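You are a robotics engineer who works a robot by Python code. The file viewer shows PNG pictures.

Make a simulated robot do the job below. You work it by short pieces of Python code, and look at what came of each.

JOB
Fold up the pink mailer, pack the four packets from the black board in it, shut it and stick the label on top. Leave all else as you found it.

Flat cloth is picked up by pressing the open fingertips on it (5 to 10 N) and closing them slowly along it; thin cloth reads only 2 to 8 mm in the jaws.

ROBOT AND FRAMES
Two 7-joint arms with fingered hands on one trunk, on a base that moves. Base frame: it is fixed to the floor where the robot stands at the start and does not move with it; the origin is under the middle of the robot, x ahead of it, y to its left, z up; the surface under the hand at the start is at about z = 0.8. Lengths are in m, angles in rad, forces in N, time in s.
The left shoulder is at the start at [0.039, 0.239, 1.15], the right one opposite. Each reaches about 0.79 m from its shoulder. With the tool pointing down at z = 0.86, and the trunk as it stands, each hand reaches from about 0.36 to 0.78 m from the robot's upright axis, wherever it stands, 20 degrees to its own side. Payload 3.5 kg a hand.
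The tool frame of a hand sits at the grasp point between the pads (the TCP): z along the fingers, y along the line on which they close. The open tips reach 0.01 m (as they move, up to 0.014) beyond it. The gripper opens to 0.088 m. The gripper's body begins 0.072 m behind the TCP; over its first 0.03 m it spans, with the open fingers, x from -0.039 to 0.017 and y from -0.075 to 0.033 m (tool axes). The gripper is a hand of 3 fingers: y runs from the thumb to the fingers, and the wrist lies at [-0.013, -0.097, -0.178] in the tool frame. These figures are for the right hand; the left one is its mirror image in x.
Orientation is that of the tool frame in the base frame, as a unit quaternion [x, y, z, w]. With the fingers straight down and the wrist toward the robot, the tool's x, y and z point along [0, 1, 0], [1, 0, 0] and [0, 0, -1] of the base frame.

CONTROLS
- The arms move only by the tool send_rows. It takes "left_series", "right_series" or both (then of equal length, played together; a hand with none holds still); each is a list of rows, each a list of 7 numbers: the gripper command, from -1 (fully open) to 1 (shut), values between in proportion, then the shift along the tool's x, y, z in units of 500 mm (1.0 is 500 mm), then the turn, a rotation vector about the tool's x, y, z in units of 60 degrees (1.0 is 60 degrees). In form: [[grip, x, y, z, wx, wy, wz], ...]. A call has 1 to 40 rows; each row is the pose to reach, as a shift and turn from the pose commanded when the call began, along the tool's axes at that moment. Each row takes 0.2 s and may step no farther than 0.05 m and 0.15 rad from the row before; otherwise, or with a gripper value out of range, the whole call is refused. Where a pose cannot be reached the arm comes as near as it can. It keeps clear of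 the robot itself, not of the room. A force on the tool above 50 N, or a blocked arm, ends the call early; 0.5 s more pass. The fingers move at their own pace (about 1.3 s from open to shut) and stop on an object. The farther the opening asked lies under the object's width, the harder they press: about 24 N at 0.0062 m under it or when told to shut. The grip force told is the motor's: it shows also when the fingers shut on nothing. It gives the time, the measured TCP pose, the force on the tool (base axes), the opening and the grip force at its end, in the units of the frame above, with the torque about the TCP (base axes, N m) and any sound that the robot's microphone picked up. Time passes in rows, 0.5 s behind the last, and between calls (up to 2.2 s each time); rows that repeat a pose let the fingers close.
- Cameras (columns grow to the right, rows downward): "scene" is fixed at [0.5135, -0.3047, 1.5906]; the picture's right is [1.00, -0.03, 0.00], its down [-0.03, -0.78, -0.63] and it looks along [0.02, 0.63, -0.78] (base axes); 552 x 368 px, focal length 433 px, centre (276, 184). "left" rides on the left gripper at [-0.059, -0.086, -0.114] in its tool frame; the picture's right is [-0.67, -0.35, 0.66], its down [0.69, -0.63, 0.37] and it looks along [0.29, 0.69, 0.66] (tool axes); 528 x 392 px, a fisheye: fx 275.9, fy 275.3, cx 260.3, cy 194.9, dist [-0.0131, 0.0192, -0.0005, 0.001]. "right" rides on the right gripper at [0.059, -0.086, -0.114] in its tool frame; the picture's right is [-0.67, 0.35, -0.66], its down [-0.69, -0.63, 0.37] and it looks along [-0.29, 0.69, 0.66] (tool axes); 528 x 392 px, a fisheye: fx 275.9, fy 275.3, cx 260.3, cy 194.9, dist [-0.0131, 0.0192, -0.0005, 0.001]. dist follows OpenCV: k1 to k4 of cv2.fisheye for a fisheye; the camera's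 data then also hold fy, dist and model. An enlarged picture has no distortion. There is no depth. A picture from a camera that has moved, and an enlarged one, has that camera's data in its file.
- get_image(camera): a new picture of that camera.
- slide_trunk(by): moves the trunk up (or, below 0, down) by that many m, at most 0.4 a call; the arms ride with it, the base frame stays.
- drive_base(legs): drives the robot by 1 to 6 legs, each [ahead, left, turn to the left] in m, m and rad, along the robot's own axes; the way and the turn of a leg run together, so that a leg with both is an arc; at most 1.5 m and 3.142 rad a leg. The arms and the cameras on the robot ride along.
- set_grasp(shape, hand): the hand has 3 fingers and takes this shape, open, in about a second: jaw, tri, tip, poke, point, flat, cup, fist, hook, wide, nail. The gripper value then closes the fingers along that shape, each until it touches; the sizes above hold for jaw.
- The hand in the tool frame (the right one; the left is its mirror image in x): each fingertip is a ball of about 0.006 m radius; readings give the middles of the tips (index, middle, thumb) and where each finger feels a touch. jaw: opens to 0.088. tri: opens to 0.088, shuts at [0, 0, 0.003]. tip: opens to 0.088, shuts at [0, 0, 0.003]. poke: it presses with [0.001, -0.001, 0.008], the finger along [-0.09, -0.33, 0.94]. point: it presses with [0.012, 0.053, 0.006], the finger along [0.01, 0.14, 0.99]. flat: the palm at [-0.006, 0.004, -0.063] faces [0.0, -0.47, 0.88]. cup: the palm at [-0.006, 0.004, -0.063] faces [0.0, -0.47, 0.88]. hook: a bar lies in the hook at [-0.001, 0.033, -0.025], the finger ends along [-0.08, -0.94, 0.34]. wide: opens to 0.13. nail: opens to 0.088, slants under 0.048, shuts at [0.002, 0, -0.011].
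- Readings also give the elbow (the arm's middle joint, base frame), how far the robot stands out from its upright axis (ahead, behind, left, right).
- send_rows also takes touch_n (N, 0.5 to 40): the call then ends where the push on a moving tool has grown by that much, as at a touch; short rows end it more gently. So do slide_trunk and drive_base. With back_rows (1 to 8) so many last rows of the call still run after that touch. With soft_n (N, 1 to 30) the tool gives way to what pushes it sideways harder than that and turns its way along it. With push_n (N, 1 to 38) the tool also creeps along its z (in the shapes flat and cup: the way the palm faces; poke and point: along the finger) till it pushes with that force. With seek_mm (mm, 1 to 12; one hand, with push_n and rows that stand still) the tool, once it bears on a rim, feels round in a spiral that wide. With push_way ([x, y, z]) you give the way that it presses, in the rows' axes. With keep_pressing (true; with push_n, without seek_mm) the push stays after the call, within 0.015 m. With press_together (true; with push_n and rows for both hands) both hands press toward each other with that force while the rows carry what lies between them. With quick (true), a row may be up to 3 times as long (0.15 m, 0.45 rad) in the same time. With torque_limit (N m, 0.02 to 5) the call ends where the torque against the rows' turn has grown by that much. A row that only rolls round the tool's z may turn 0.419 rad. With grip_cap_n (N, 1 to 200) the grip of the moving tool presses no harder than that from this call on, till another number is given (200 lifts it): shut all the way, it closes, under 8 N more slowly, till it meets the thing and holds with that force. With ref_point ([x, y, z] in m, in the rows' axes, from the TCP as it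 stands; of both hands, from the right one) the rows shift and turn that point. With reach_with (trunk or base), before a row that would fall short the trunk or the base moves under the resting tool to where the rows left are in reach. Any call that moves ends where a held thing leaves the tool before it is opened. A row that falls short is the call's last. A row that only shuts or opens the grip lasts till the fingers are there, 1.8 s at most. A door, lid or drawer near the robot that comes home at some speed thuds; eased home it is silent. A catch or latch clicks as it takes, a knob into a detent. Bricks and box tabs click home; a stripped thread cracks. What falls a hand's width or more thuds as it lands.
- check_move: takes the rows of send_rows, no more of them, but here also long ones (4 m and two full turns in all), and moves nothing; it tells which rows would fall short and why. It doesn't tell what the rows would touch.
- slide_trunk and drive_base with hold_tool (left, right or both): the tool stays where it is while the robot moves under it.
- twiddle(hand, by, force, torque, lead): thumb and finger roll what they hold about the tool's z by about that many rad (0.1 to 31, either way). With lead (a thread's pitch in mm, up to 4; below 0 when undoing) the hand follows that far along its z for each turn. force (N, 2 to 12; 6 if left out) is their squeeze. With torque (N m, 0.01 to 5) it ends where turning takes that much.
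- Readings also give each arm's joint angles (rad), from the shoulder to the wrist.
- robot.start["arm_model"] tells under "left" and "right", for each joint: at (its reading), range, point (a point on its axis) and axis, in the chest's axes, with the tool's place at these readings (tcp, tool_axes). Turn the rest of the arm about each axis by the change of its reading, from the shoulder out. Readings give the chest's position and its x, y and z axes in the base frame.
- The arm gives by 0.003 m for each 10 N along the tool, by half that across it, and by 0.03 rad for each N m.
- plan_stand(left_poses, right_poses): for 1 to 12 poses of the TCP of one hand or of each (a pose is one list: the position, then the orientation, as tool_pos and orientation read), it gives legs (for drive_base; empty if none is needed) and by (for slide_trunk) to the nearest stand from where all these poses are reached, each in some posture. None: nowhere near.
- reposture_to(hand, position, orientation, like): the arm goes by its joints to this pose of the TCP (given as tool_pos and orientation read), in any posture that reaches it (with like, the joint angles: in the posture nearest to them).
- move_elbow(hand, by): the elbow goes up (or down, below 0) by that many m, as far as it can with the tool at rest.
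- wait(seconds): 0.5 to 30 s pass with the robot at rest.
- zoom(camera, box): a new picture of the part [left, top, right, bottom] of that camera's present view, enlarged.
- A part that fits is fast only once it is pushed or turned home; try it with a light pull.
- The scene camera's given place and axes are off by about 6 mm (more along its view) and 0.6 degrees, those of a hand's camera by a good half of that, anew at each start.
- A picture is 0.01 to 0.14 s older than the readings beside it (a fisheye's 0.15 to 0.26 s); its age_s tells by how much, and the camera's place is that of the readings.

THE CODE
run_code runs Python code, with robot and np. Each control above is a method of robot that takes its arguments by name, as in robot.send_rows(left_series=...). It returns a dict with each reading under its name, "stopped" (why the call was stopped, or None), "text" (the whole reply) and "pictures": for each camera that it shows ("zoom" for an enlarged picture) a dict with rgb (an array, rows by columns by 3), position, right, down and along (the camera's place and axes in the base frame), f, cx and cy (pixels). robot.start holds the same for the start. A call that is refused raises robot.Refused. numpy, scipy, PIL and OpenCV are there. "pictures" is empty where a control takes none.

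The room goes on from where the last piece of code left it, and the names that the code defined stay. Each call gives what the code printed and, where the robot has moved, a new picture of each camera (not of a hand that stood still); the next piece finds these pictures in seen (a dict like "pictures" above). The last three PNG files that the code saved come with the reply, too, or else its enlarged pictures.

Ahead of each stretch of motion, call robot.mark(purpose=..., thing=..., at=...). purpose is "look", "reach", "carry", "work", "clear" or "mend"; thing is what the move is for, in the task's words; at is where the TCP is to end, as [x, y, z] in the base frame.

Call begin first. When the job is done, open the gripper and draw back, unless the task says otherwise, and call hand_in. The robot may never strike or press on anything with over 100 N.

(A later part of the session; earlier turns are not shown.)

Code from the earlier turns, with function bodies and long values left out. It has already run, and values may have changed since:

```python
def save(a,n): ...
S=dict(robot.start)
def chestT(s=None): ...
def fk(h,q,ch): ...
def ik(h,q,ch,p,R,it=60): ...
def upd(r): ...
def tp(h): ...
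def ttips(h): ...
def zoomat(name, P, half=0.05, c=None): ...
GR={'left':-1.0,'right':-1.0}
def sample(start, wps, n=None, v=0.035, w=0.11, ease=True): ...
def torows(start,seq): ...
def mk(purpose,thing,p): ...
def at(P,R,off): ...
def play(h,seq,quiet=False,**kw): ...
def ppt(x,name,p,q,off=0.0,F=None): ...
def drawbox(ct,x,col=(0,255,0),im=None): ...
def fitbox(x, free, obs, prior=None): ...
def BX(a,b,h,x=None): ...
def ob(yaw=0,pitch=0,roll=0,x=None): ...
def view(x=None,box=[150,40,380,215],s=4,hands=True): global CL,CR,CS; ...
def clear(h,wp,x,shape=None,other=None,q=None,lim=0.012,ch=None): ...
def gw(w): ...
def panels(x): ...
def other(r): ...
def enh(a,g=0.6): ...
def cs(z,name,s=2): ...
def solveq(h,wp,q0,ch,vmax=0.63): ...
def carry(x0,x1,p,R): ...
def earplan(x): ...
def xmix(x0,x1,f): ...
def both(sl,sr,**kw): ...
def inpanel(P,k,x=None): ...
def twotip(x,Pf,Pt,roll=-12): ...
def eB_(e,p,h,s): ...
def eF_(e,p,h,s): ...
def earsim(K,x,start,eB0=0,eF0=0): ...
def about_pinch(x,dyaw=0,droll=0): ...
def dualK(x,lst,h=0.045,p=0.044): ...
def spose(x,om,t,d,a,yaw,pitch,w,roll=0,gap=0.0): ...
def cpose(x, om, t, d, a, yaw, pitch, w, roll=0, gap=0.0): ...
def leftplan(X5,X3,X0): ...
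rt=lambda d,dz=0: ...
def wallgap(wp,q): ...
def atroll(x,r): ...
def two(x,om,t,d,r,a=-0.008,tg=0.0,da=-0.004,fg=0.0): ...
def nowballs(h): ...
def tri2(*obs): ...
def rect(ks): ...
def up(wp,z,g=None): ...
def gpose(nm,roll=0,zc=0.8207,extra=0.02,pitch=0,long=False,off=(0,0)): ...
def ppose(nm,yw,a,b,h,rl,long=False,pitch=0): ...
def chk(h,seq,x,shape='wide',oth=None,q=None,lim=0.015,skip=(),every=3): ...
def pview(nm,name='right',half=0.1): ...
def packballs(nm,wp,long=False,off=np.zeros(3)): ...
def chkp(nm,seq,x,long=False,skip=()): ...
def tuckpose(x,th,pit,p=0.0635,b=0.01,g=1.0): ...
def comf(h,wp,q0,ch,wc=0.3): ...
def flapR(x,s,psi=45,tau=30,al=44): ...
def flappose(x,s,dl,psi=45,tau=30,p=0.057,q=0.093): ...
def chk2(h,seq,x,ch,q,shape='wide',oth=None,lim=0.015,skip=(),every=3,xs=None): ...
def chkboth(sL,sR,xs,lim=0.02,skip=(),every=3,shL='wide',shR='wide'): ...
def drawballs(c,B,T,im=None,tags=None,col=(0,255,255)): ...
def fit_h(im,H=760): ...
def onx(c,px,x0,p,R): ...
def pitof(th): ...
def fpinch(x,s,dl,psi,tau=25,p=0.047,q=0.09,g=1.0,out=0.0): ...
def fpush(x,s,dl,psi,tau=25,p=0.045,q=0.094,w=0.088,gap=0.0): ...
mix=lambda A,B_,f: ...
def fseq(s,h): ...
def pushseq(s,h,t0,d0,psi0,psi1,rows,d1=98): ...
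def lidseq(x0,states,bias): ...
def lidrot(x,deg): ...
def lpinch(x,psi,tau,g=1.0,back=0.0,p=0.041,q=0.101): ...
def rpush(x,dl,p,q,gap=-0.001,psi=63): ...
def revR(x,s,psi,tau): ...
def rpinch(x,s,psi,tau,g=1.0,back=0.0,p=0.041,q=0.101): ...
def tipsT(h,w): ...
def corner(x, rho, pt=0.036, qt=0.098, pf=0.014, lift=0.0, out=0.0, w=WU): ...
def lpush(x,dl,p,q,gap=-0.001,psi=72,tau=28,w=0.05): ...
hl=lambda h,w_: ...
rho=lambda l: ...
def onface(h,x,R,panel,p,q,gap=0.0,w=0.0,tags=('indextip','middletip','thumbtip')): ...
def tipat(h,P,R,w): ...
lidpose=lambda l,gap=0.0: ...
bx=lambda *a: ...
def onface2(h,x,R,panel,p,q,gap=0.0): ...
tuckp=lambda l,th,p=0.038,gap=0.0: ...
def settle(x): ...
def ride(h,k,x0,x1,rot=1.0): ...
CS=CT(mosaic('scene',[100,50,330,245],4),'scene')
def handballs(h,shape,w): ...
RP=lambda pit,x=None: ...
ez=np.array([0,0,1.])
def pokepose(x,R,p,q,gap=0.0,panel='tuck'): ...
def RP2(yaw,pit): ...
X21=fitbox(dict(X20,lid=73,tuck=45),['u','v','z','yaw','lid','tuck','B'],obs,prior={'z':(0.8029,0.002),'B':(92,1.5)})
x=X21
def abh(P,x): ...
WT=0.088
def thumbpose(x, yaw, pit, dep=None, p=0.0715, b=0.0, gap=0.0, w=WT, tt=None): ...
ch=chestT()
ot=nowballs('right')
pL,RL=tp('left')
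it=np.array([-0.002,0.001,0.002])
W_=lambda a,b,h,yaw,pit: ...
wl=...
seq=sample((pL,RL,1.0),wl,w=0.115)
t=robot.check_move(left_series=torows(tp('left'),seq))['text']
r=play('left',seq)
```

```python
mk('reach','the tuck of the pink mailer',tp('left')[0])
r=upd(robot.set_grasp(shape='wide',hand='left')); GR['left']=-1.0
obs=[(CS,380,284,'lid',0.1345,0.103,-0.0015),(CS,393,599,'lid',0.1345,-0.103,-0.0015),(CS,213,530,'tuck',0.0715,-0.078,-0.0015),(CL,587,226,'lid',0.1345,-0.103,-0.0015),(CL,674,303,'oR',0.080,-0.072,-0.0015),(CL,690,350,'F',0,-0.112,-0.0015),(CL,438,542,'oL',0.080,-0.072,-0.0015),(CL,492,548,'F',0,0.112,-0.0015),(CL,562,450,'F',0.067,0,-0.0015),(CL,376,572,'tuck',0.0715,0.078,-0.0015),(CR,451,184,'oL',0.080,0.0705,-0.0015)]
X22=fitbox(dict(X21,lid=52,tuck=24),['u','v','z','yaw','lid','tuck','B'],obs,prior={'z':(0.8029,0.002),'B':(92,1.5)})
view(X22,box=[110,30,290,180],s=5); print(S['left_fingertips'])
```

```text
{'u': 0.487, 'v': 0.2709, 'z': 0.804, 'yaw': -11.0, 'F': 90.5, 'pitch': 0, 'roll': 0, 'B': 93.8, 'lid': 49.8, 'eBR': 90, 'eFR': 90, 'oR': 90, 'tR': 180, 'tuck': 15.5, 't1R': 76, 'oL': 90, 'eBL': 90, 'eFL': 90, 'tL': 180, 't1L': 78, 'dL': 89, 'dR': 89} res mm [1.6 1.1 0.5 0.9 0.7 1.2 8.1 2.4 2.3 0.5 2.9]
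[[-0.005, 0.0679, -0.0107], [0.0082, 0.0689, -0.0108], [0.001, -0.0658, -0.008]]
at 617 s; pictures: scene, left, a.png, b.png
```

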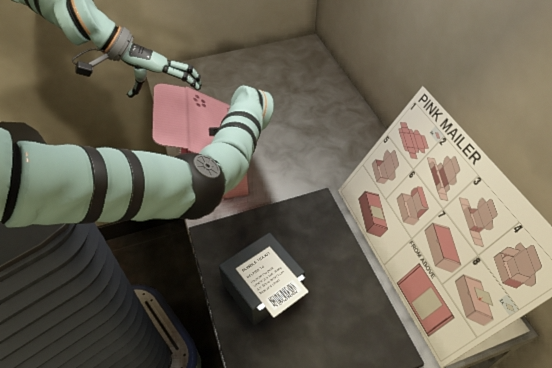

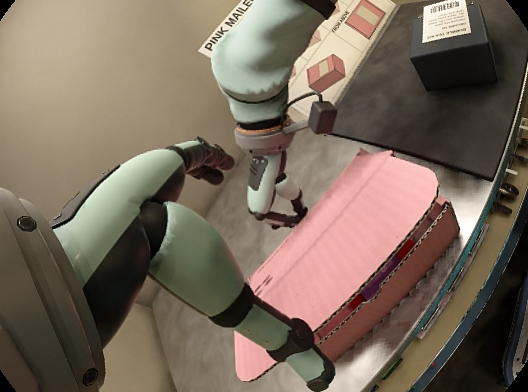

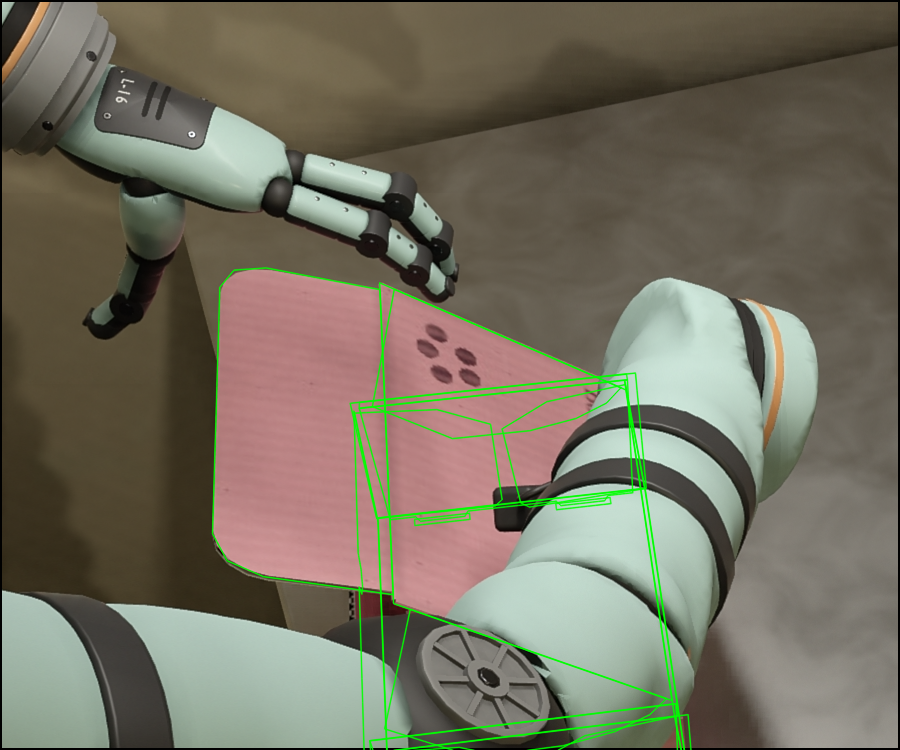

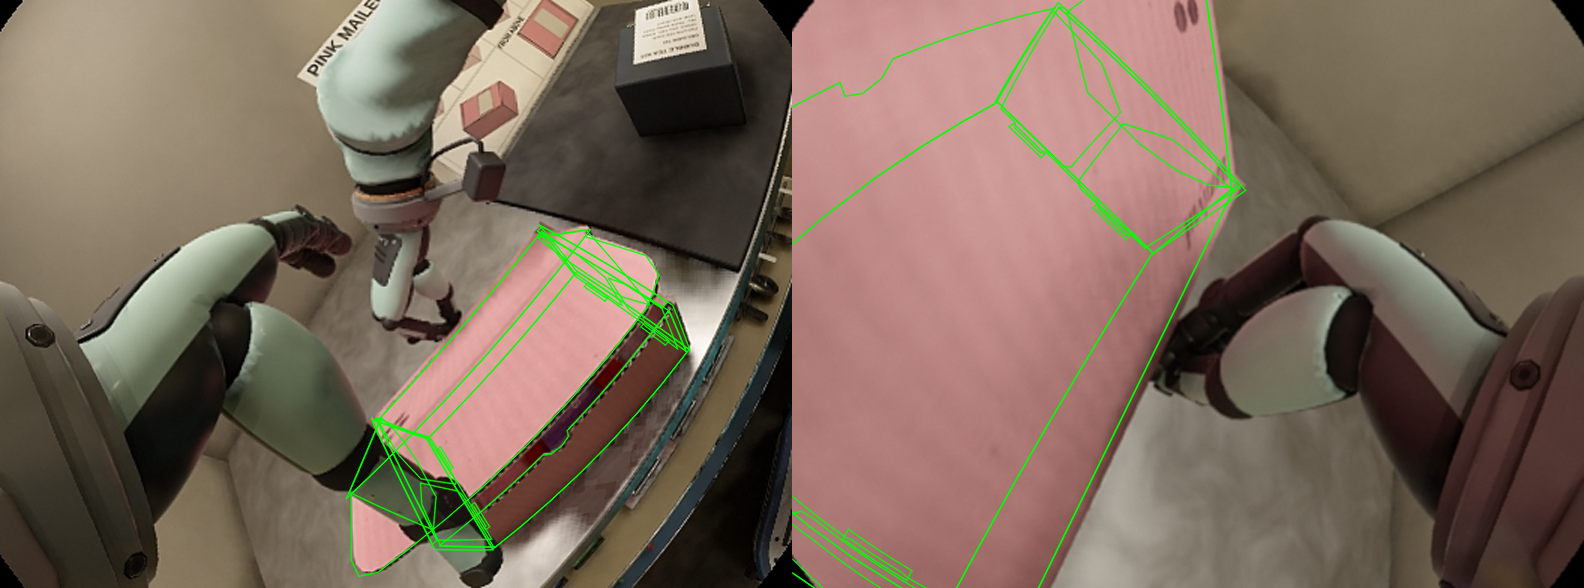

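```python
x=X22; pL,RL=tp('left')
hov=thumbpose(x,-8,0,48,gap=0.008,b=0.001)
print(abh(pL+RL@np.array(S['left_fingertips'][2]),x),abh(hov[0]+hov[1]@tipsT('left',WT)[2],x),abh(ppt(x,'tuck',0.0715,0),x))
seq=sample((pL,RL,-1.0),[(0.5*(pL+hov[0])+np.array([-0.004,0,0.003]),mix(RL,hov[1],0.5),gw(0.10)),hov],n=6)
chk('left',seq,x,'wide',nowballs('right'),lim=0.015,every=1)
mk('reach','the tuck of the pink mailer',seq[-1][0])
r=play('left',seq); print(S['left_fingertips'],abh(ttips('left'),x))
view(X22,box=[110,30,290,180],s=5)
```

```text
[-0.1423  0.0108  0.2177] [-0.1191  0.001   0.1951] [-0.1104 -0.      0.1835]
0 0.0 [ 0.9  0.8 -1.2  2.1  0.9 -1.2  1.2] [0.14 0.58 1.19] []
1 0.0 [ 0.9  0.8 -1.2  2.1  0.9 -1.2  1.2] [0.15 0.57 1.19] []
2 0.0 [ 0.9  0.8 -1.2  2.1  0.9 -1.3  1.2] [0.15 0.57 1.2 ] []
3 0.0 [ 0.9  0.8 -1.2  2.1  1.  -1.3  1.2] [0.16 0.57 1.2 ] []
4 0.0 [ 0.9  0.8 -1.2  2.   1.  -1.3  1.2] [0.17 0.56 1.19] [(11, 'thumbtip', 'tuck')]
5 0.0 [ 0.9  0.8 -1.2  2.   1.  -1.3  1.2] [0.17 0.56 1.19] [(7, 'thumbtip', 'tuck')]
left p [0.4174 0.2778 0.9979] y [ 0.946 -0.323  0.   ] z [ 0.  0. -1.] F [-0.  -0.4  0.1] w 0.0885 gf 0.0 elb [0.168 0.561 1.194] q [ 0.95  0.75 -1.2   2.05  1.   -1.3   1.23]
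t 619.5 stopped None chest z 1.3071
   touch None []
[[-0.0057, 0.0475, 0.0028], [0.0091, 0.0502, 0.0025], [0.0007, -0.0506, 0.0008]] [[-0.0234 -0.0187  0.1919]
 [-0.0187 -0.0044  0.1922]
 [-0.1197  0.0011  0.1939]]
at 623 s; pictures: scene, left, a.png, b.png
```

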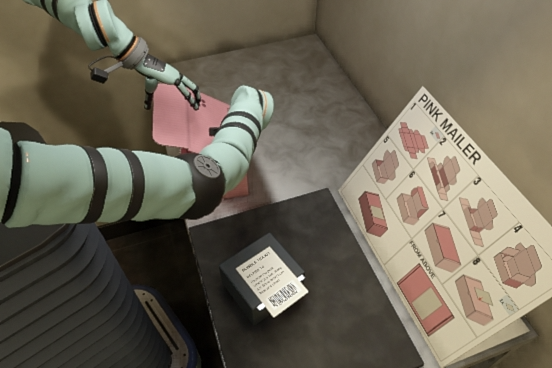

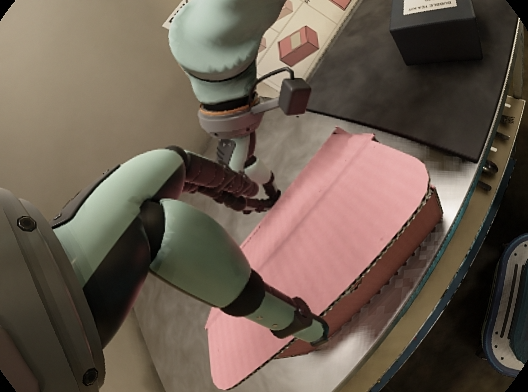

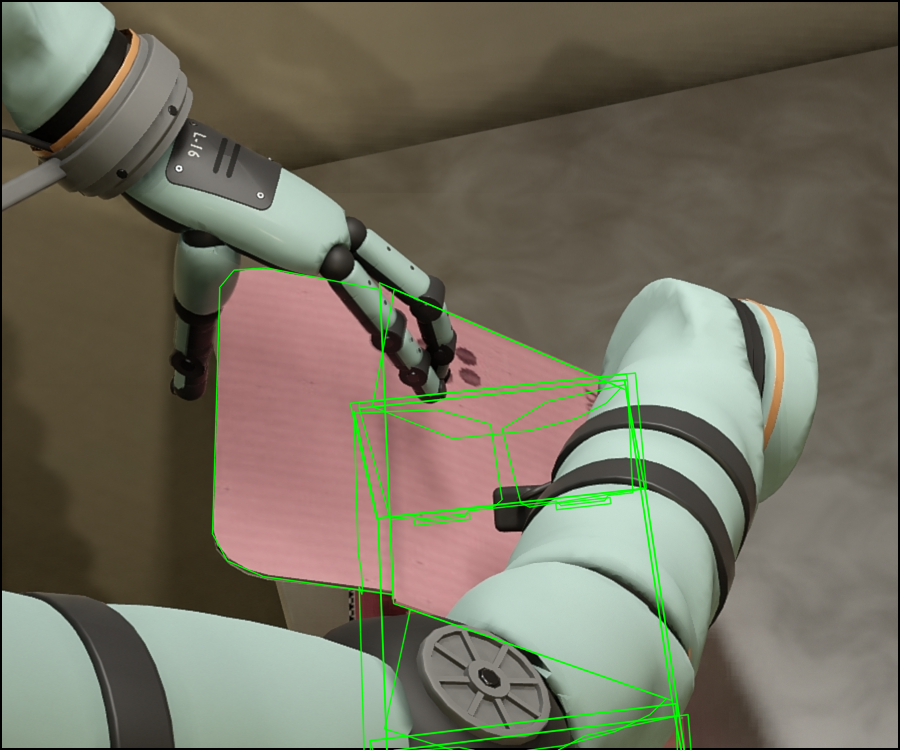

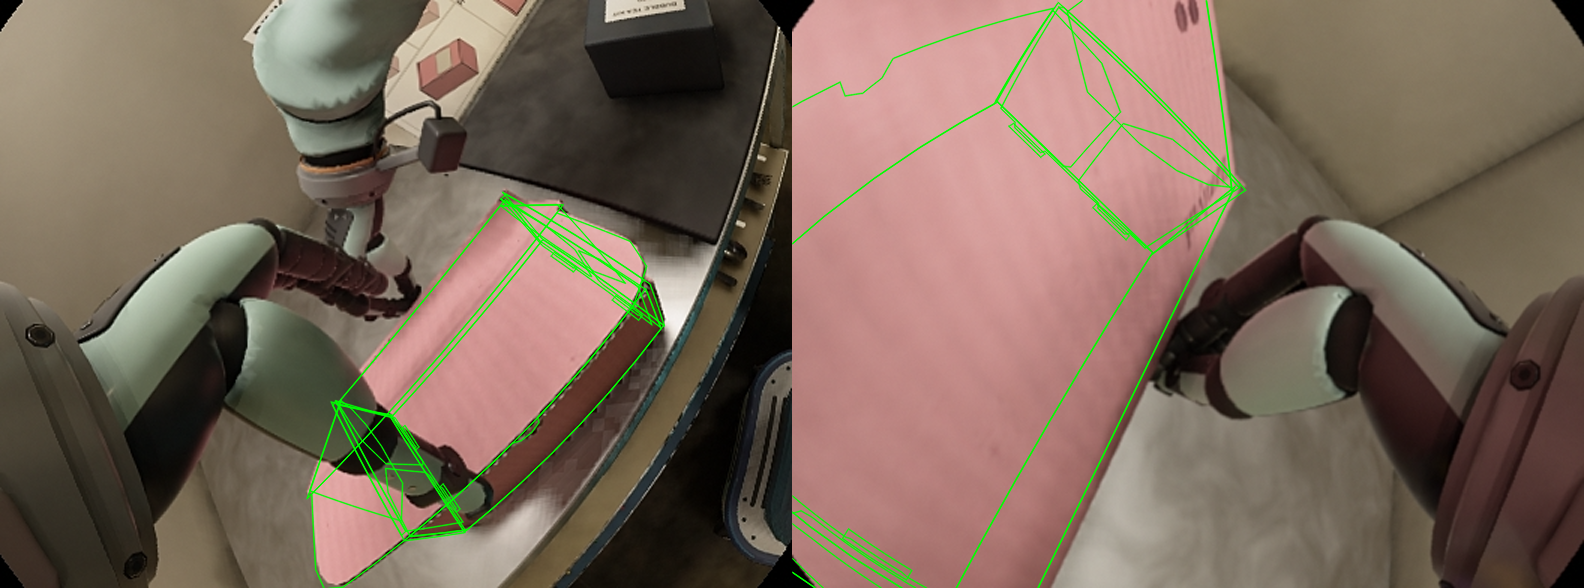

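```python
th=ttips('left')[2]
B=np.array([np.r_[th,0.0062]]);T=np.array(['t'])
z1=cs(zoomat('scene',th,0.03),'scene',1.5); z2=cs(zoomat('left',th,0.03),'left',1.4)
i1=drawballs(z1,B,T,im=drawbox(dict(z1,rgb=enh(z1['rgb'])),X22)); i2=drawballs(z2,B,T,im=drawbox(dict(z2,rgb=enh(z2['rgb'])),X22))
h=min(i1.shape[0],i2.shape[0]); save(np.hstack([i1[:h],i2[:h]]),'c.png')
print(abh(z1['position'],x),abh(z2['position'],x))
```

```text
[ 0.0378 -0.7245  0.7942] [-0.1588 -0.0554  0.3093]
at 626 s; pictures: c.png
```

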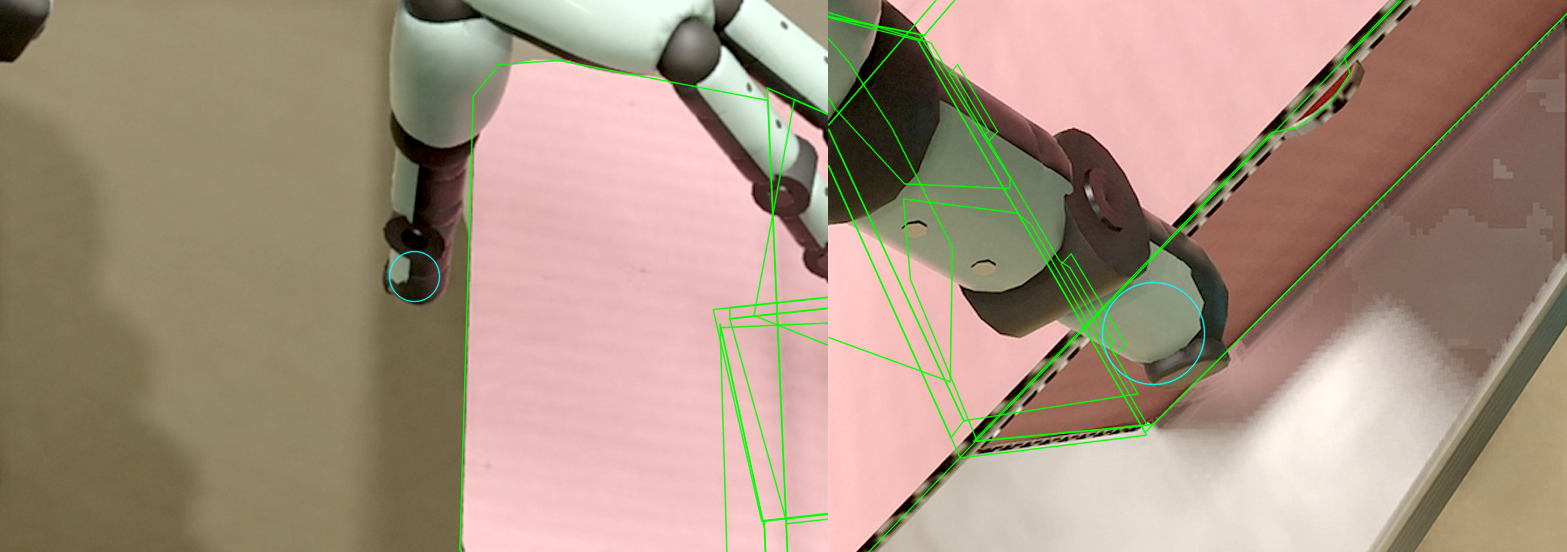

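```python
pL,RL=tp('left')
wl=[thumbpose(dict(x,lid=lid,tuck=tk),-8,pit,dep,gap=g,b=0.001) for lid,tk,pit,dep,g in ((49.8,15.5,0,46,0.0),(49.8,24,2,44,-0.0012),(50,36,7,39,-0.002),(50,50,14,32,-0.0025))]
seq=sample((pL,RL,GR['left']),wl,v=0.006)
chk('left',seq[-1:],dict(x,lid=50,tuck=50),'wide',nowballs('right'),lim=0.015); print(len(seq))
mk('work','fold the tuck of the pink mailer',seq[-1][0])
r=play('left',seq); print(S['left_fingertips'],S['left_moment'],abh(ttips('left'),x))
view(dict(x,lid=50,tuck=50),box=[110,30,290,180],s=5)
```

```text
0 0.0 [ 0.7  0.8 -1.2  2.   0.5 -1.   1.2] [0.12 0.56 1.14] [(-4, 'thumbtip', 'tuck'), (6, 'thumb', 'tuck'), (11, 'indextip', 'lid')]
8
left p [0.417  0.2792 0.9609] y [ 0.917 -0.316  0.243] z [ 0.231 -0.075 -0.97 ] F [-2.4  0.1  0.2] w 0.0829 gf 0.1 elb [0.117 0.563 1.14 ] q [ 0.7   0.76 -1.18  2.05  0.51 -1.03  1.2 ]
t 628.7 stopped None chest z 1.3072
   touch [None, None, [0.0002, -0.0435, -0.0103]] []
[[-0.005, 0.05, 0.002], [0.0091, 0.0502, 0.0025], [-0.0005, -0.0518, 0.0014]] [0.0, 0.09, 0.04] [[-0.0225 -0.0169  0.1679]
 [-0.0202 -0.003   0.1675]
 [-0.1198  0.0013  0.1438]]
at 632 s; pictures: scene, left, a.png, b.png
```

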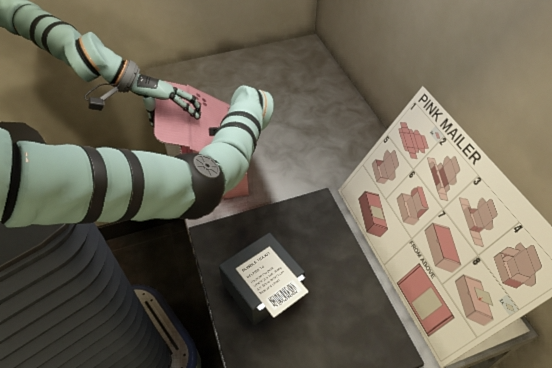

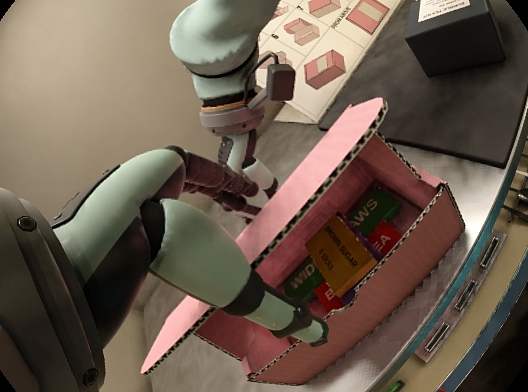

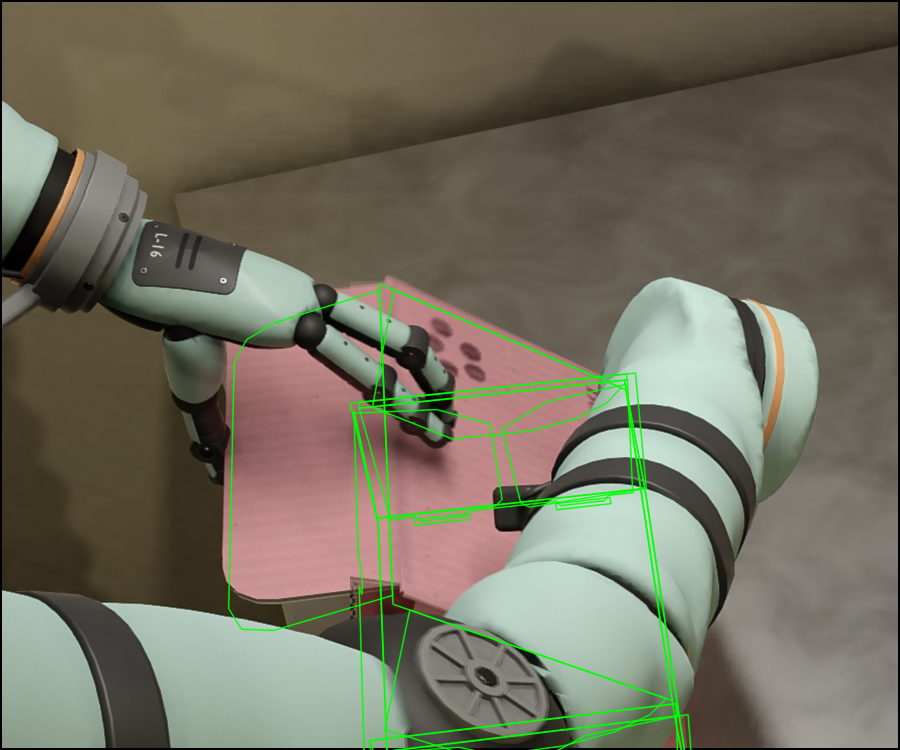

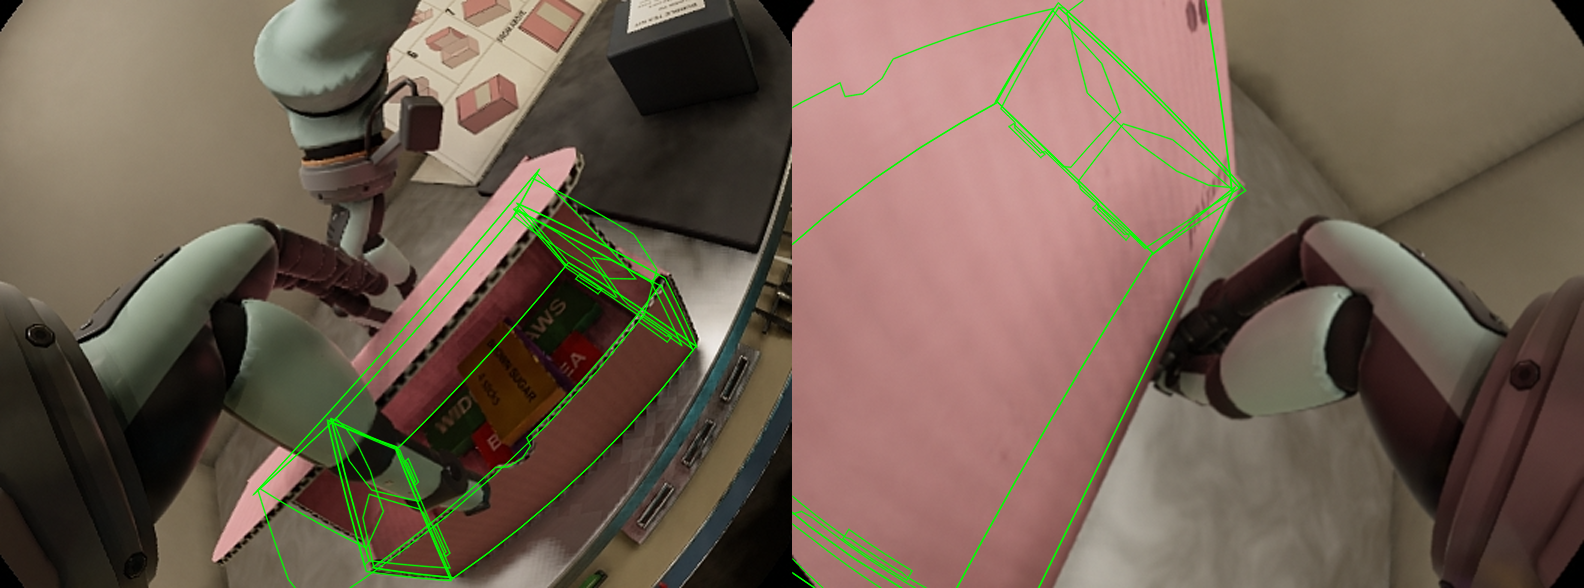

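```python
r=upd(robot.wait(seconds=1.0)); print([l for l in r['text'].split('\n') if l.startswith('left') and any(k in l for k in('touch','force','moment','tips'))])
obs=[(CS,388,275,'lid',0.1345,0.103,-0.0015),(CS,402,596,'lid',0.1345,-0.103,-0.0015),(CS,223,565,'tuck',0.0715,-0.078,-0.0015),(CL,527,157,'lid',0.1345,-0.103,-0.0015),(CL,578,150,'tuck',0.0656,-0.092,-0.0015),(CL,215,561,'tuck',0.0656,0.092,-0.0015),(CL,668,274,'oR',0.080,-0.072,-0.0015),(CL,699,345,'F',0,-0.112,-0.0015),(CL,452,580,'F',0,0.112,-0.0015),(CR,451,184,'oL',0.080,0.0705,-0.0015)]
X23=fitbox(dict(X22,lid=48,tuck=30),['u','v','yaw','lid','tuck'],obs)
pL,RL=tp('left')
print(abh(ppt(X23,'tuck',0.0715,0),X23),(ppt(X23,'tuck',0.0715,0)-pL)@RL)
save(drawbox(CS,X23),'a.png'); B,T=nowballs('left'); save(drawballs(CL,B,T,im=drawbox(CL,X23),tags=('thumb','thumbtip')),'b.png')
th=ttips('left')[2]; z1=cs(zoomat('scene',th+np.array([0.02,0,0.01]),0.04),'scene',2); save(enh(z1['rgb']),'c.png')
```

```text
['left_force: [1.2, 0.2, 0.4]', 'left_mean force: [0.16, 0.12, 0.08]', 'left_moment: [0.01, -0.02, 0.0]', 'left_gripper_force: 0.1', 'left_fingertips: [[-0.005, 0.05, 0.002], [0.0091, 0.0502, 0.0025], [-0.0009, -0.05, 0.0012]]']
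{'u': 0.4866, 'v': 0.2692, 'z': 0.804, 'yaw': -10.8, 'F': 90.5, 'pitch': 0, 'roll': 0, 'B': 93.8, 'lid': 47.5, 'eBR': 90, 'eFR': 90, 'oR': 90, 'tR': 180, 'tuck': 18.5, 't1R': 76, 'oL': 90, 'eBL': 90, 'eFL': 90, 'tL': 180, 't1L': 78, 'dL': 89, 'dR': 89} res mm [ 1.1  0.1 14.9  1.2  2.7  3.1  1.4  1.1  1.8  2.9]
[-0.1074 -0.      0.1869] [-0.0019 -0.0296 -0.0374]
at 637 s; pictures: scene, left, a.png, b.png, c.png
```

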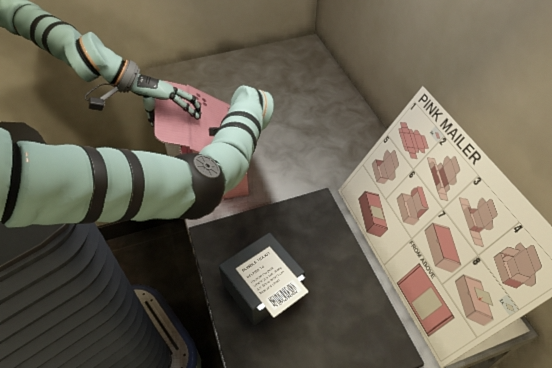

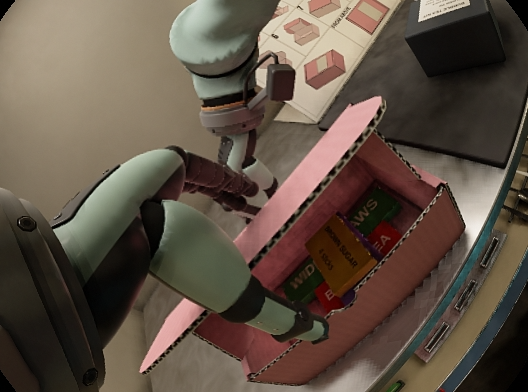

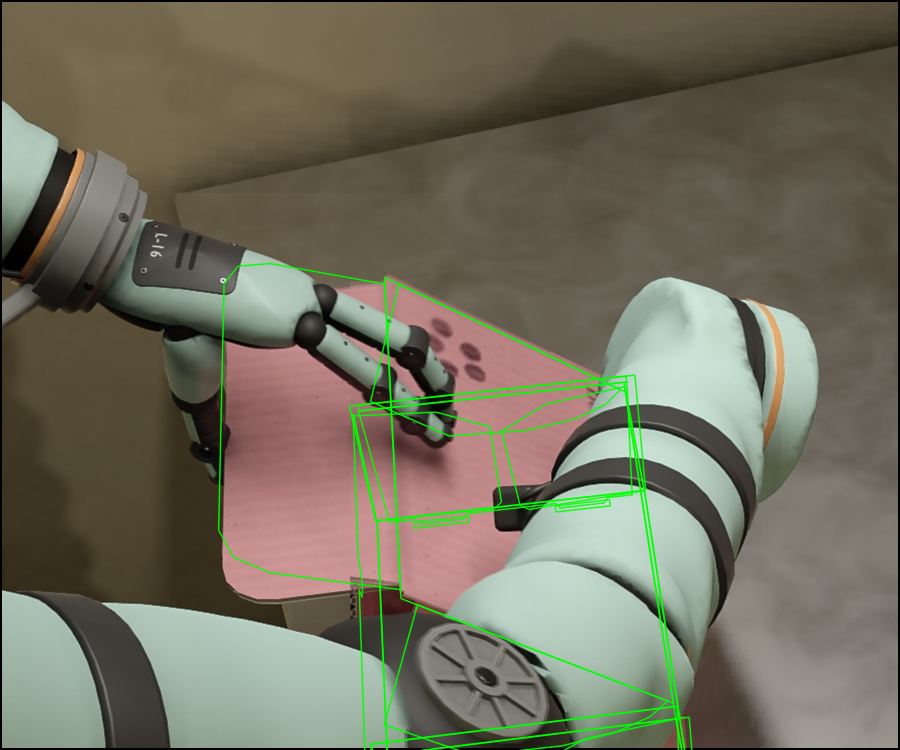

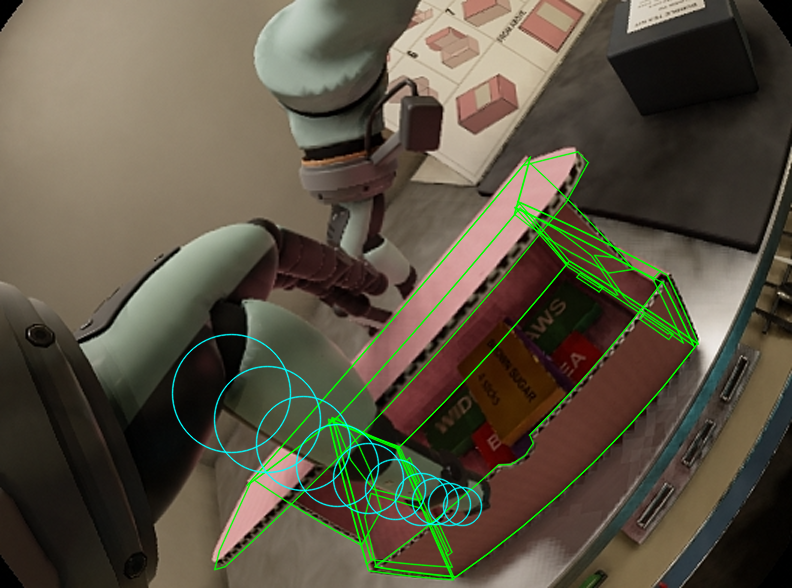

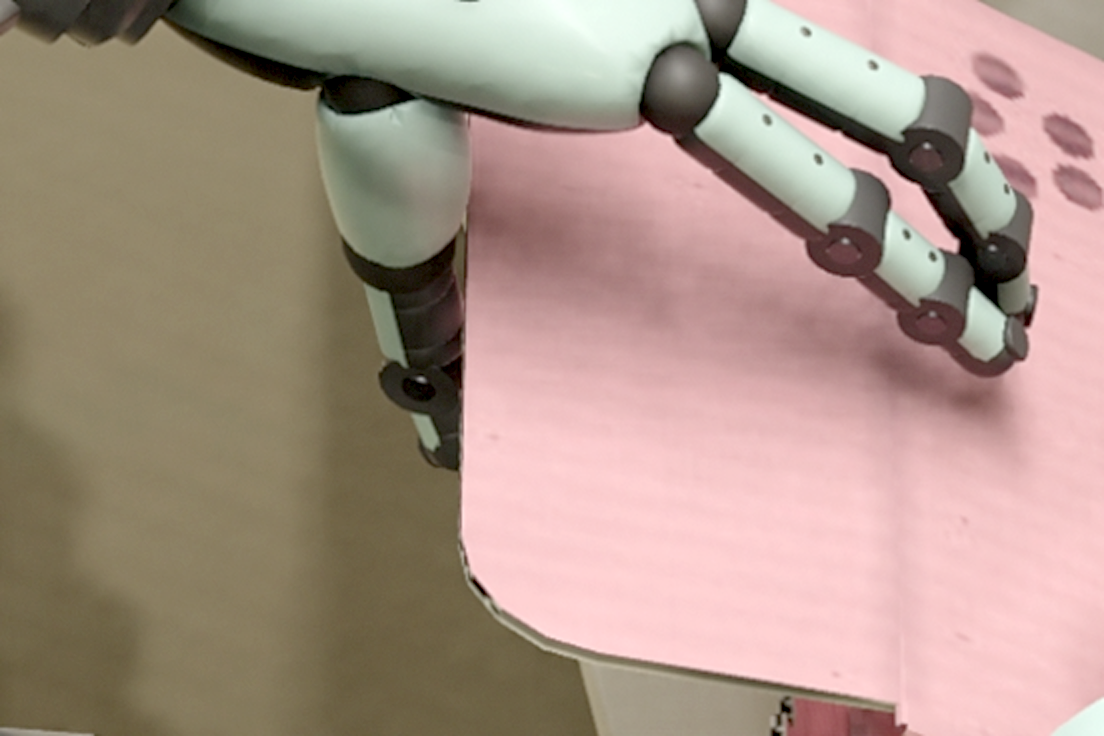

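```python
def profile(w):
    I=lambda vs:[np.interp(w,[0,0.04,0.088,0.13],[v[i] for v in vs]) for i in range(2)]
    ix=[(.026,-.06),I([(.022,-.026),(.037,-.028),(.05,-.036),(.057,-.046)]),I([(.013,-.008),(.031,-.008),(.052,-.014),(.067,-.028)]),I([(.006,.003),(.026,.003),(.049,.001),(.0703,-.013)])]
    tb=[(-.0236,-.0723),I([(-.021,-.044),(-.034,-.043),(-.038,-.046),(-.043,-.049)]),I([(-.015,-.016),(-.033,-.015),(-.047,-.019),(-.060,-.028)]),I([(-.007,.003),(-.0266,.0015),(-.05,.0),(-.0716,-.0127)])]
    def ch_(P,rs,n=14): return np.vstack([np.linspace(np.r_[P[i],rs[i]],np.r_[P[i+1],rs[i+1]],n) for i in range(len(P)-1)])
    return ch_(tb,[.0135,.010,.0075,.0062],24),ch_(ix,[.009,.008,.007,.006]),ch_([(.016,-.067),(-.035,-.097)],[.012,.016])
def place(Pf,ta,th,pit,w):
    # ta,th: thumb ball centre in (a,h)
    c,s=np.cos(np.radians(pit)),np.sin(np.radians(pit)); t0=profile(w)[0][-1,:2]; d=Pf[:,:2]-t0
    return np.c_[ta+d[:,0]*c+d[:,1]*s, th+d[:,0]*s-d[:,1]*c, Pf[:,2]]
HG=np.array([0.0665,0.0775])
def links(th,ph):
    t=np.radians(th);p=np.radians(th+ph); C=HG+0.1345*np.array([-np.sin(t),np.cos(t)]); return C,C+0.0715*np.array([-np.sin(p),np.cos(p)])
def segd(B,A,C):
    d=C-A; t=np.clip((B[:,:2]-A)@d/(d@d),0,1); return np.linalg.norm(B[:,:2]-A-t[:,None]*d,axis=1)-B[:,2]-0.0015
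WALL=np.c_[np.full(30,-0.0713),np.linspace(0.02,0.0765,30),np.full(30,0.0015)]
def sim(path,th=51.3,ph=18.5,kl=1.0,kt=1.0,off=(0,0),fr=11.5,verbose=True,nsub=10):
    out=[]
    for i in range(len(path)-1):
      for f in np.arange(1,nsub+1)/nsub:
        ta,thh,pit,w=np.array(path[i])*(1-f)+np.array(path[i+1])*f
        G=[place(P,ta+off[0],thh+off[1],pit,w) for P in profile(w)]+[WALL]; K=[1200,800,5000,5000]
        def pen(a,b):
            C,T=links(a,b); return [max(0,-min(segd(g,HG,C).min(),segd(g,C,T).min())) for g in G]
        Ec=lambda a,b:sum(0.5*k*p*p for k,p in zip(K,pen(a,b)))
        for it in range(400):
            e=0.01; ga=(Ec(th+e,ph)-Ec(th-e,ph))/(2*np.radians(e)); gb=(Ec(th,ph+e)-Ec(th,ph-e))/(2*np.radians(e))
            ta_=-ga-kl*0.005*(th-53+fr); tb_=-gb-kt*min(0.0032*(ph-17),0.1+0.0017*(ph-47))
            ta_=np.sign(ta_)*max(abs(ta_)-kl*0.005*fr,0)
            da=np.clip(ta_*0.9,-.5,.5); db=np.clip(tb_*4.0,-1,1); th+=da; ph+=db
            if abs(ta_)<0.002 and abs(tb_)<0.001: break
      C,T=links(th,ph); P=pen(th,ph); j=np.argmin(np.minimum(segd(G[0],C,T),1))
      out.append((th,ph,T[0],T[1]))
      if verbose: print(np.round(path[i+1],4),'lid %.1f tuck %.1f tip'%(th,ph),np.round(T,4),'F thumb/fing/palm/wall',np.round(np.array(P)*K,1),'contact mm above ball',round(np.linalg.norm(G[0][j,:2]-G[0][-1,:2])*1000),'ftip',np.round(G[1][-1,:2],3),'fgap',round(segd(G[1],HG,C).min()*1000,1))
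    return out
def design(th,ph,w,s,fgap=0.0,press=0.002,pit=None):
    # thumb touches the tuck's edge s above its ball; pitch so that the fingers clear the lid by fgap
    C,T=links(th,ph); Pt,Pi,Pp=profile(w); ds=np.linalg.norm(Pt[:,:2]-Pt[-1,:2],axis=1); j=np.argmin(abs(ds-s)); j=min(j,len(Pt)-2)
    def f(pit):
        G=place(Pt,0,0,pit,w); ax=G[min(j+3,len(G)-1),:2]-G[j-3,:2]; ax/=np.linalg.norm(ax); n=np.array([-ax[1],ax[0]])
        o=T-(G[j,:2]+n*(G[j,2]+0.0015-press)); Gi=place(Pi,o[0],o[1],pit,w)
        nl=np.array([np.cos(np.radians(th)),np.sin(np.radians(th))]); g=((Gi[:,:2]-HG)@nl-Gi[:,2]-0.0015).min()
        return o,g,-np.degrees(np.arctan2(n[1],n[0]))
    if pit is None:
        ps=np.arange(-30,50,0.5); pit=ps[np.argmin([abs(f(p)[1]-fgap) for p in ps])]
    o,g,nn=f(pit); print('design',th,ph,w,'pit',pit,'normal',round(nn),'line',round(np.degrees(np.arctan2(T[1]-HG[1],HG[0]-T[0]))),'gap',round(g*1000,1)); return (o[0],o[1],pit,w)
for ph,w in ((20,0.13),(35,0.13),(50,0.13),(50,0.115),(65,0.115),(65,0.1),(80,0.1),(80,0.088),(95,0.088),(110,0.088),(110,0.075)):
    design(54,ph,w,0.014)
```

```text
design 54 20 0.13 pit -18.5 normal 56 line 29 gap -0.1
design 54 35 0.13 pit -10.5 normal 48 line 24 gap 0.3
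design 54 50 0.13 pit -4.0 normal 41 line 19 gap -0.4
design 54 50 0.115 pit 1.5 normal 26 line 19 gap -0.1
design 54 65 0.115 pit 8.0 normal 19 line 15 gap 0.4
design 54 65 0.1 pit 49.0 normal -32 line 15 gap 0.1
design 54 80 0.1 pit 39.0 normal -22 line 10 gap 0.1
design 54 80 0.088 pit 31.0 normal -22 line 10 gap -0.7
design 54 95 0.088 pit 31.0 normal -22 line 7 gap -1.5
design 54 110 0.088 pit 37.5 normal -29 line 5 gap 0.1
design 54 110 0.075 pit 36.0 normal -35 line 5 gap -3.9
at 637 s; pictures: none, as the robot has not moved
```

```python
def design(th,ph,w,s,fgap=0.0,press=0.002,pit=None,pr=True):
    C,T=links(th,ph); Pt,Pi,Pp=profile(w); ds=np.linalg.norm(Pt[:,:2]-Pt[-1,:2],axis=1); j=np.argmin(abs(ds-s)); j=min(j,len(Pt)-2)
    def f(pit):
        G=place(Pt,0,0,pit,w); ax=G[min(j+3,len(G)-1),:2]-G[j-3,:2]; ax/=np.linalg.norm(ax); n=np.array([-ax[1],ax[0]])
        o=T-(G[j,:2]+n*(G[j,2]+0.0015-press)); Gi=place(Pi,o[0],o[1],pit,w); Gp=place(Pp,o[0],o[1],pit,w)
        nl=np.array([np.cos(np.radians(th)),np.sin(np.radians(th))]); g=((Gi[-8:,:2]-HG)@nl-Gi[-8:,2]-0.0015).min()
        return o,g,-np.degrees(np.arctan2(n[1],n[0])),segd(Gi[:-14],HG,C).min(),segd(Gp,HG,C).min()
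    if pit is None:
        ps=np.arange(-30,50,0.5); pit=ps[np.argmin([abs(f(p)[1]-fgap) for p in ps])]
    o,g,nn,g2,g3=f(pit)
    if pr: print('design',th,ph,w,'pit',pit,'normal',round(nn),'line',round(np.degrees(np.arctan2(T[1]-HG[1],HG[0]-T[0]))),'gaps tip/link/palm',np.round(np.array([g,g2,g3])*1000,1),np.round(o,4))
    return (o[0],o[1],pit,w)
for ph,w in ((20,0.13),(35,0.13),(50,0.13),(50,0.115),(65,0.13),(65,0.115),(65,0.1),(80,0.115),(80,0.1),(80,0.088),(95,0.115),(95,0.1),(95,0.088),(110,0.115),(110,0.1),(110,0.088),(110,0.075)):
    design(54,ph,w,0.012)
```

```text
design 54 20 0.13 pit -19.5 normal 57 line 29 gaps tip/link/palm [-0.  12.4 31.2] [-0.1244  0.1753]
design 54 35 0.13 pit -12.0 normal 49 line 24 gaps tip/link/palm [-0.4 10.9 22.1] [-0.1269  0.1551]
design 54 50 0.13 pit -5.0 normal 42 line 19 gaps tip/link/palm [ 0.1 10.3 13.3] [-0.1243  0.135 ]
design 54 50 0.115 pit 0.5 normal 27 line 19 gaps tip/link/palm [-0.2 10.2 20.8] [-0.123   0.1313]
design 54 65 0.13 pit 0.0 normal 37 line 15 gaps tip/link/palm [-0.2  8.8  5. ] [-0.1171  0.1165]
design 54 65 0.115 pit 6.5 normal 21 line 15 gaps tip/link/palm [-0.4  9.  10.2] [-0.1153  0.1128]
design 54 65 0.1 pit 15.0 normal 2 line 15 gaps tip/link/palm [-0.   9.3 23.5] [-0.1118  0.1099]
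design 54 80 0.115 pit 10.5 normal 17 line 10 gaps tip/link/palm [0.1 6.3 0.9] [-0.1035  0.0971]
design 54 80 0.1 pit 19.5 normal -3 line 10 gaps tip/link/palm [-0.2  7.4 10.6] [-0.0997  0.0944]
design 54 80 0.088 pit 29.5 normal -21 line 10 gaps tip/link/palm [-0.1  7.8 26.7] [-0.0957  0.0936]
design 54 95 0.115 pit 11.0 normal 16 line 7 gaps tip/link/palm [ 0.1  5.7 -6.1] [-0.0888  0.0854]
design 54 95 0.1 pit 20.5 normal -4 line 7 gaps tip/link/palm [ 0.1  4.3 -2.4] [-0.0849  0.0827]
design 54 95 0.088 pit 30.5 normal -22 line 7 gaps tip/link/palm [-0.1  4.1  9.4] [-0.0809  0.082 ]
design 54 110 0.115 pit 8.5 normal 19 line 5 gaps tip/link/palm [ 0.3  8.7 -8.7] [-0.0721  0.0784]
design 54 110 0.1 pit 17.0 normal 0 line 5 gaps tip/link/palm [ 0.   8.1 -8.6] [-0.0686  0.0756]
design 54 110 0.088 pit 26.0 normal -17 line 5 gaps tip/link/palm [ 0.   5.4 -5.9] [-0.0648  0.0747]
design 54 110 0.075 pit 41.0 normal -40 line 5 gaps tip/link/palm [-0.  -2.1  4.6] [-0.0595  0.0744]
at 637 s; pictures: none, as the robot has not moved
```

```python
path=[(-0.1198,0.1438,14,0.088),(-0.133,0.160,3,0.113)]
path+=[design(52,22,0.126,0.028,pit=-3,press=0.0),design(53,40,0.122,0.018,pit=-2),design(54,60,0.112,0.013,fgap=0),design(54,78,0.102,0.010,fgap=-0.001),design(54,95,0.094,0.008,fgap=-0.001,press=0.0025),design(54,110,0.090,0.006,fgap=-0.001,press=0.003)]
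e=path[-1]; path+=[(e[0]-0.001,0.077,e[2]-5,0.088),(e[0]-0.002,0.077,e[2]-14,0.086)]
import time;t0=time.time(); o=sim(path,nsub=6); print(time.time()-t0)
```

```text
design 52 22 0.126 pit -3 normal 40 line 30 gaps tip/link/palm [16.9 26.6 41.5] [-0.1334  0.1641]
design 53 40 0.122 pit -2 normal 35 line 23 gaps tip/link/palm [ 5.  15.1 25.6] [-0.1281  0.1437]
design 54 60 0.112 pit 7.0 normal 18 line 16 gaps tip/link/palm [ 0.3  9.8 16.4] [-0.1179  0.1172]
design 54 78 0.102 pit 15.5 normal 3 line 11 gaps tip/link/palm [-0.8  8.3 10.1] [-0.1023  0.0993]
design 54 95 0.094 pit 21.0 normal -8 line 7 gaps tip/link/palm [-0.9  6.4  1.9] [-0.0837  0.0863]
design 54 110 0.09 pit 18.0 normal -8 line 5 gaps tip/link/palm [-1.2  8.8 -2. ] [-0.0663  0.0814]
[-0.133  0.16   3.     0.113] lid 51.3 tuck 17.3 tip [-0.105   0.1877] F thumb/fing/palm/wall [0 0 0 0] contact mm above ball 39 ftip [-0.009  0.166] fgap 14.8
[-0.1334  0.1641 -3.      0.126 ] lid 51.3 tuck 22.4 tip [-0.1071  0.1817] F thumb/fing/palm/wall [0.5 0.  0.  0. ] contact mm above ball 31 ftip [0.004 0.157] fgap 15.7
[-0.1281  0.1437 -2.      0.122 ] lid 53.3 tuck 40.6 tip [-0.1127  0.153 ] F thumb/fing/palm/wall [1.5 0.  0.  0. ] contact mm above ball 17 ftip [0.006 0.139] fgap 5.5
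[-0.1179  0.1172  7.      0.112 ] lid 54.4 tuck 59.8 tip [-0.1081  0.1266] F thumb/fing/palm/wall [2.5 0.  0.  0. ] contact mm above ball 12 ftip [0.005 0.132] fgap 0.8
[-0.1023  0.0993 15.5     0.102 ] lid 53.7 tuck 77.5 tip [-0.0957  0.1101] F thumb/fing/palm/wall [2.9 1.  0.  0. ] contact mm above ball 11 ftip [0.007 0.129] fgap -1.2
[-0.0837  0.0863 21.      0.094 ] lid 52.9 tuck 94.3 tip [-0.0795  0.0986] F thumb/fing/palm/wall [3.1 1.8 0.6 0. ] contact mm above ball 12 ftip [0.015 0.123] fgap -2.3
[-0.0663  0.0814 18.      0.09  ] lid 54.9 tuck 110.6 tip [-0.0614  0.0857] F thumb/fing/palm/wall [3.  0.4 1.2 0. ] contact mm above ball 4 ftip [0.03  0.112] fgap -0.5
[-0.0673  0.077  13.      0.088 ] lid 67.5 tuck 103.9 tip [-0.0685  0.0583] F thumb/fing/palm/wall [7.3 2.  0.  0.4] contact mm above ball 0 ftip [0.029 0.098] fgap -2.5
[-0.0683  0.077   4.      0.086 ] lid 73.7 tuck 101.9 tip [-0.0681  0.044 ] F thumb/fing/palm/wall [12.8  6.2  0.   0. ] contact mm above ball 37 ftip [0.029 0.083] fgap -7.7
4.027621269226074
at 637 s; pictures: none, as the robot has not moved
```

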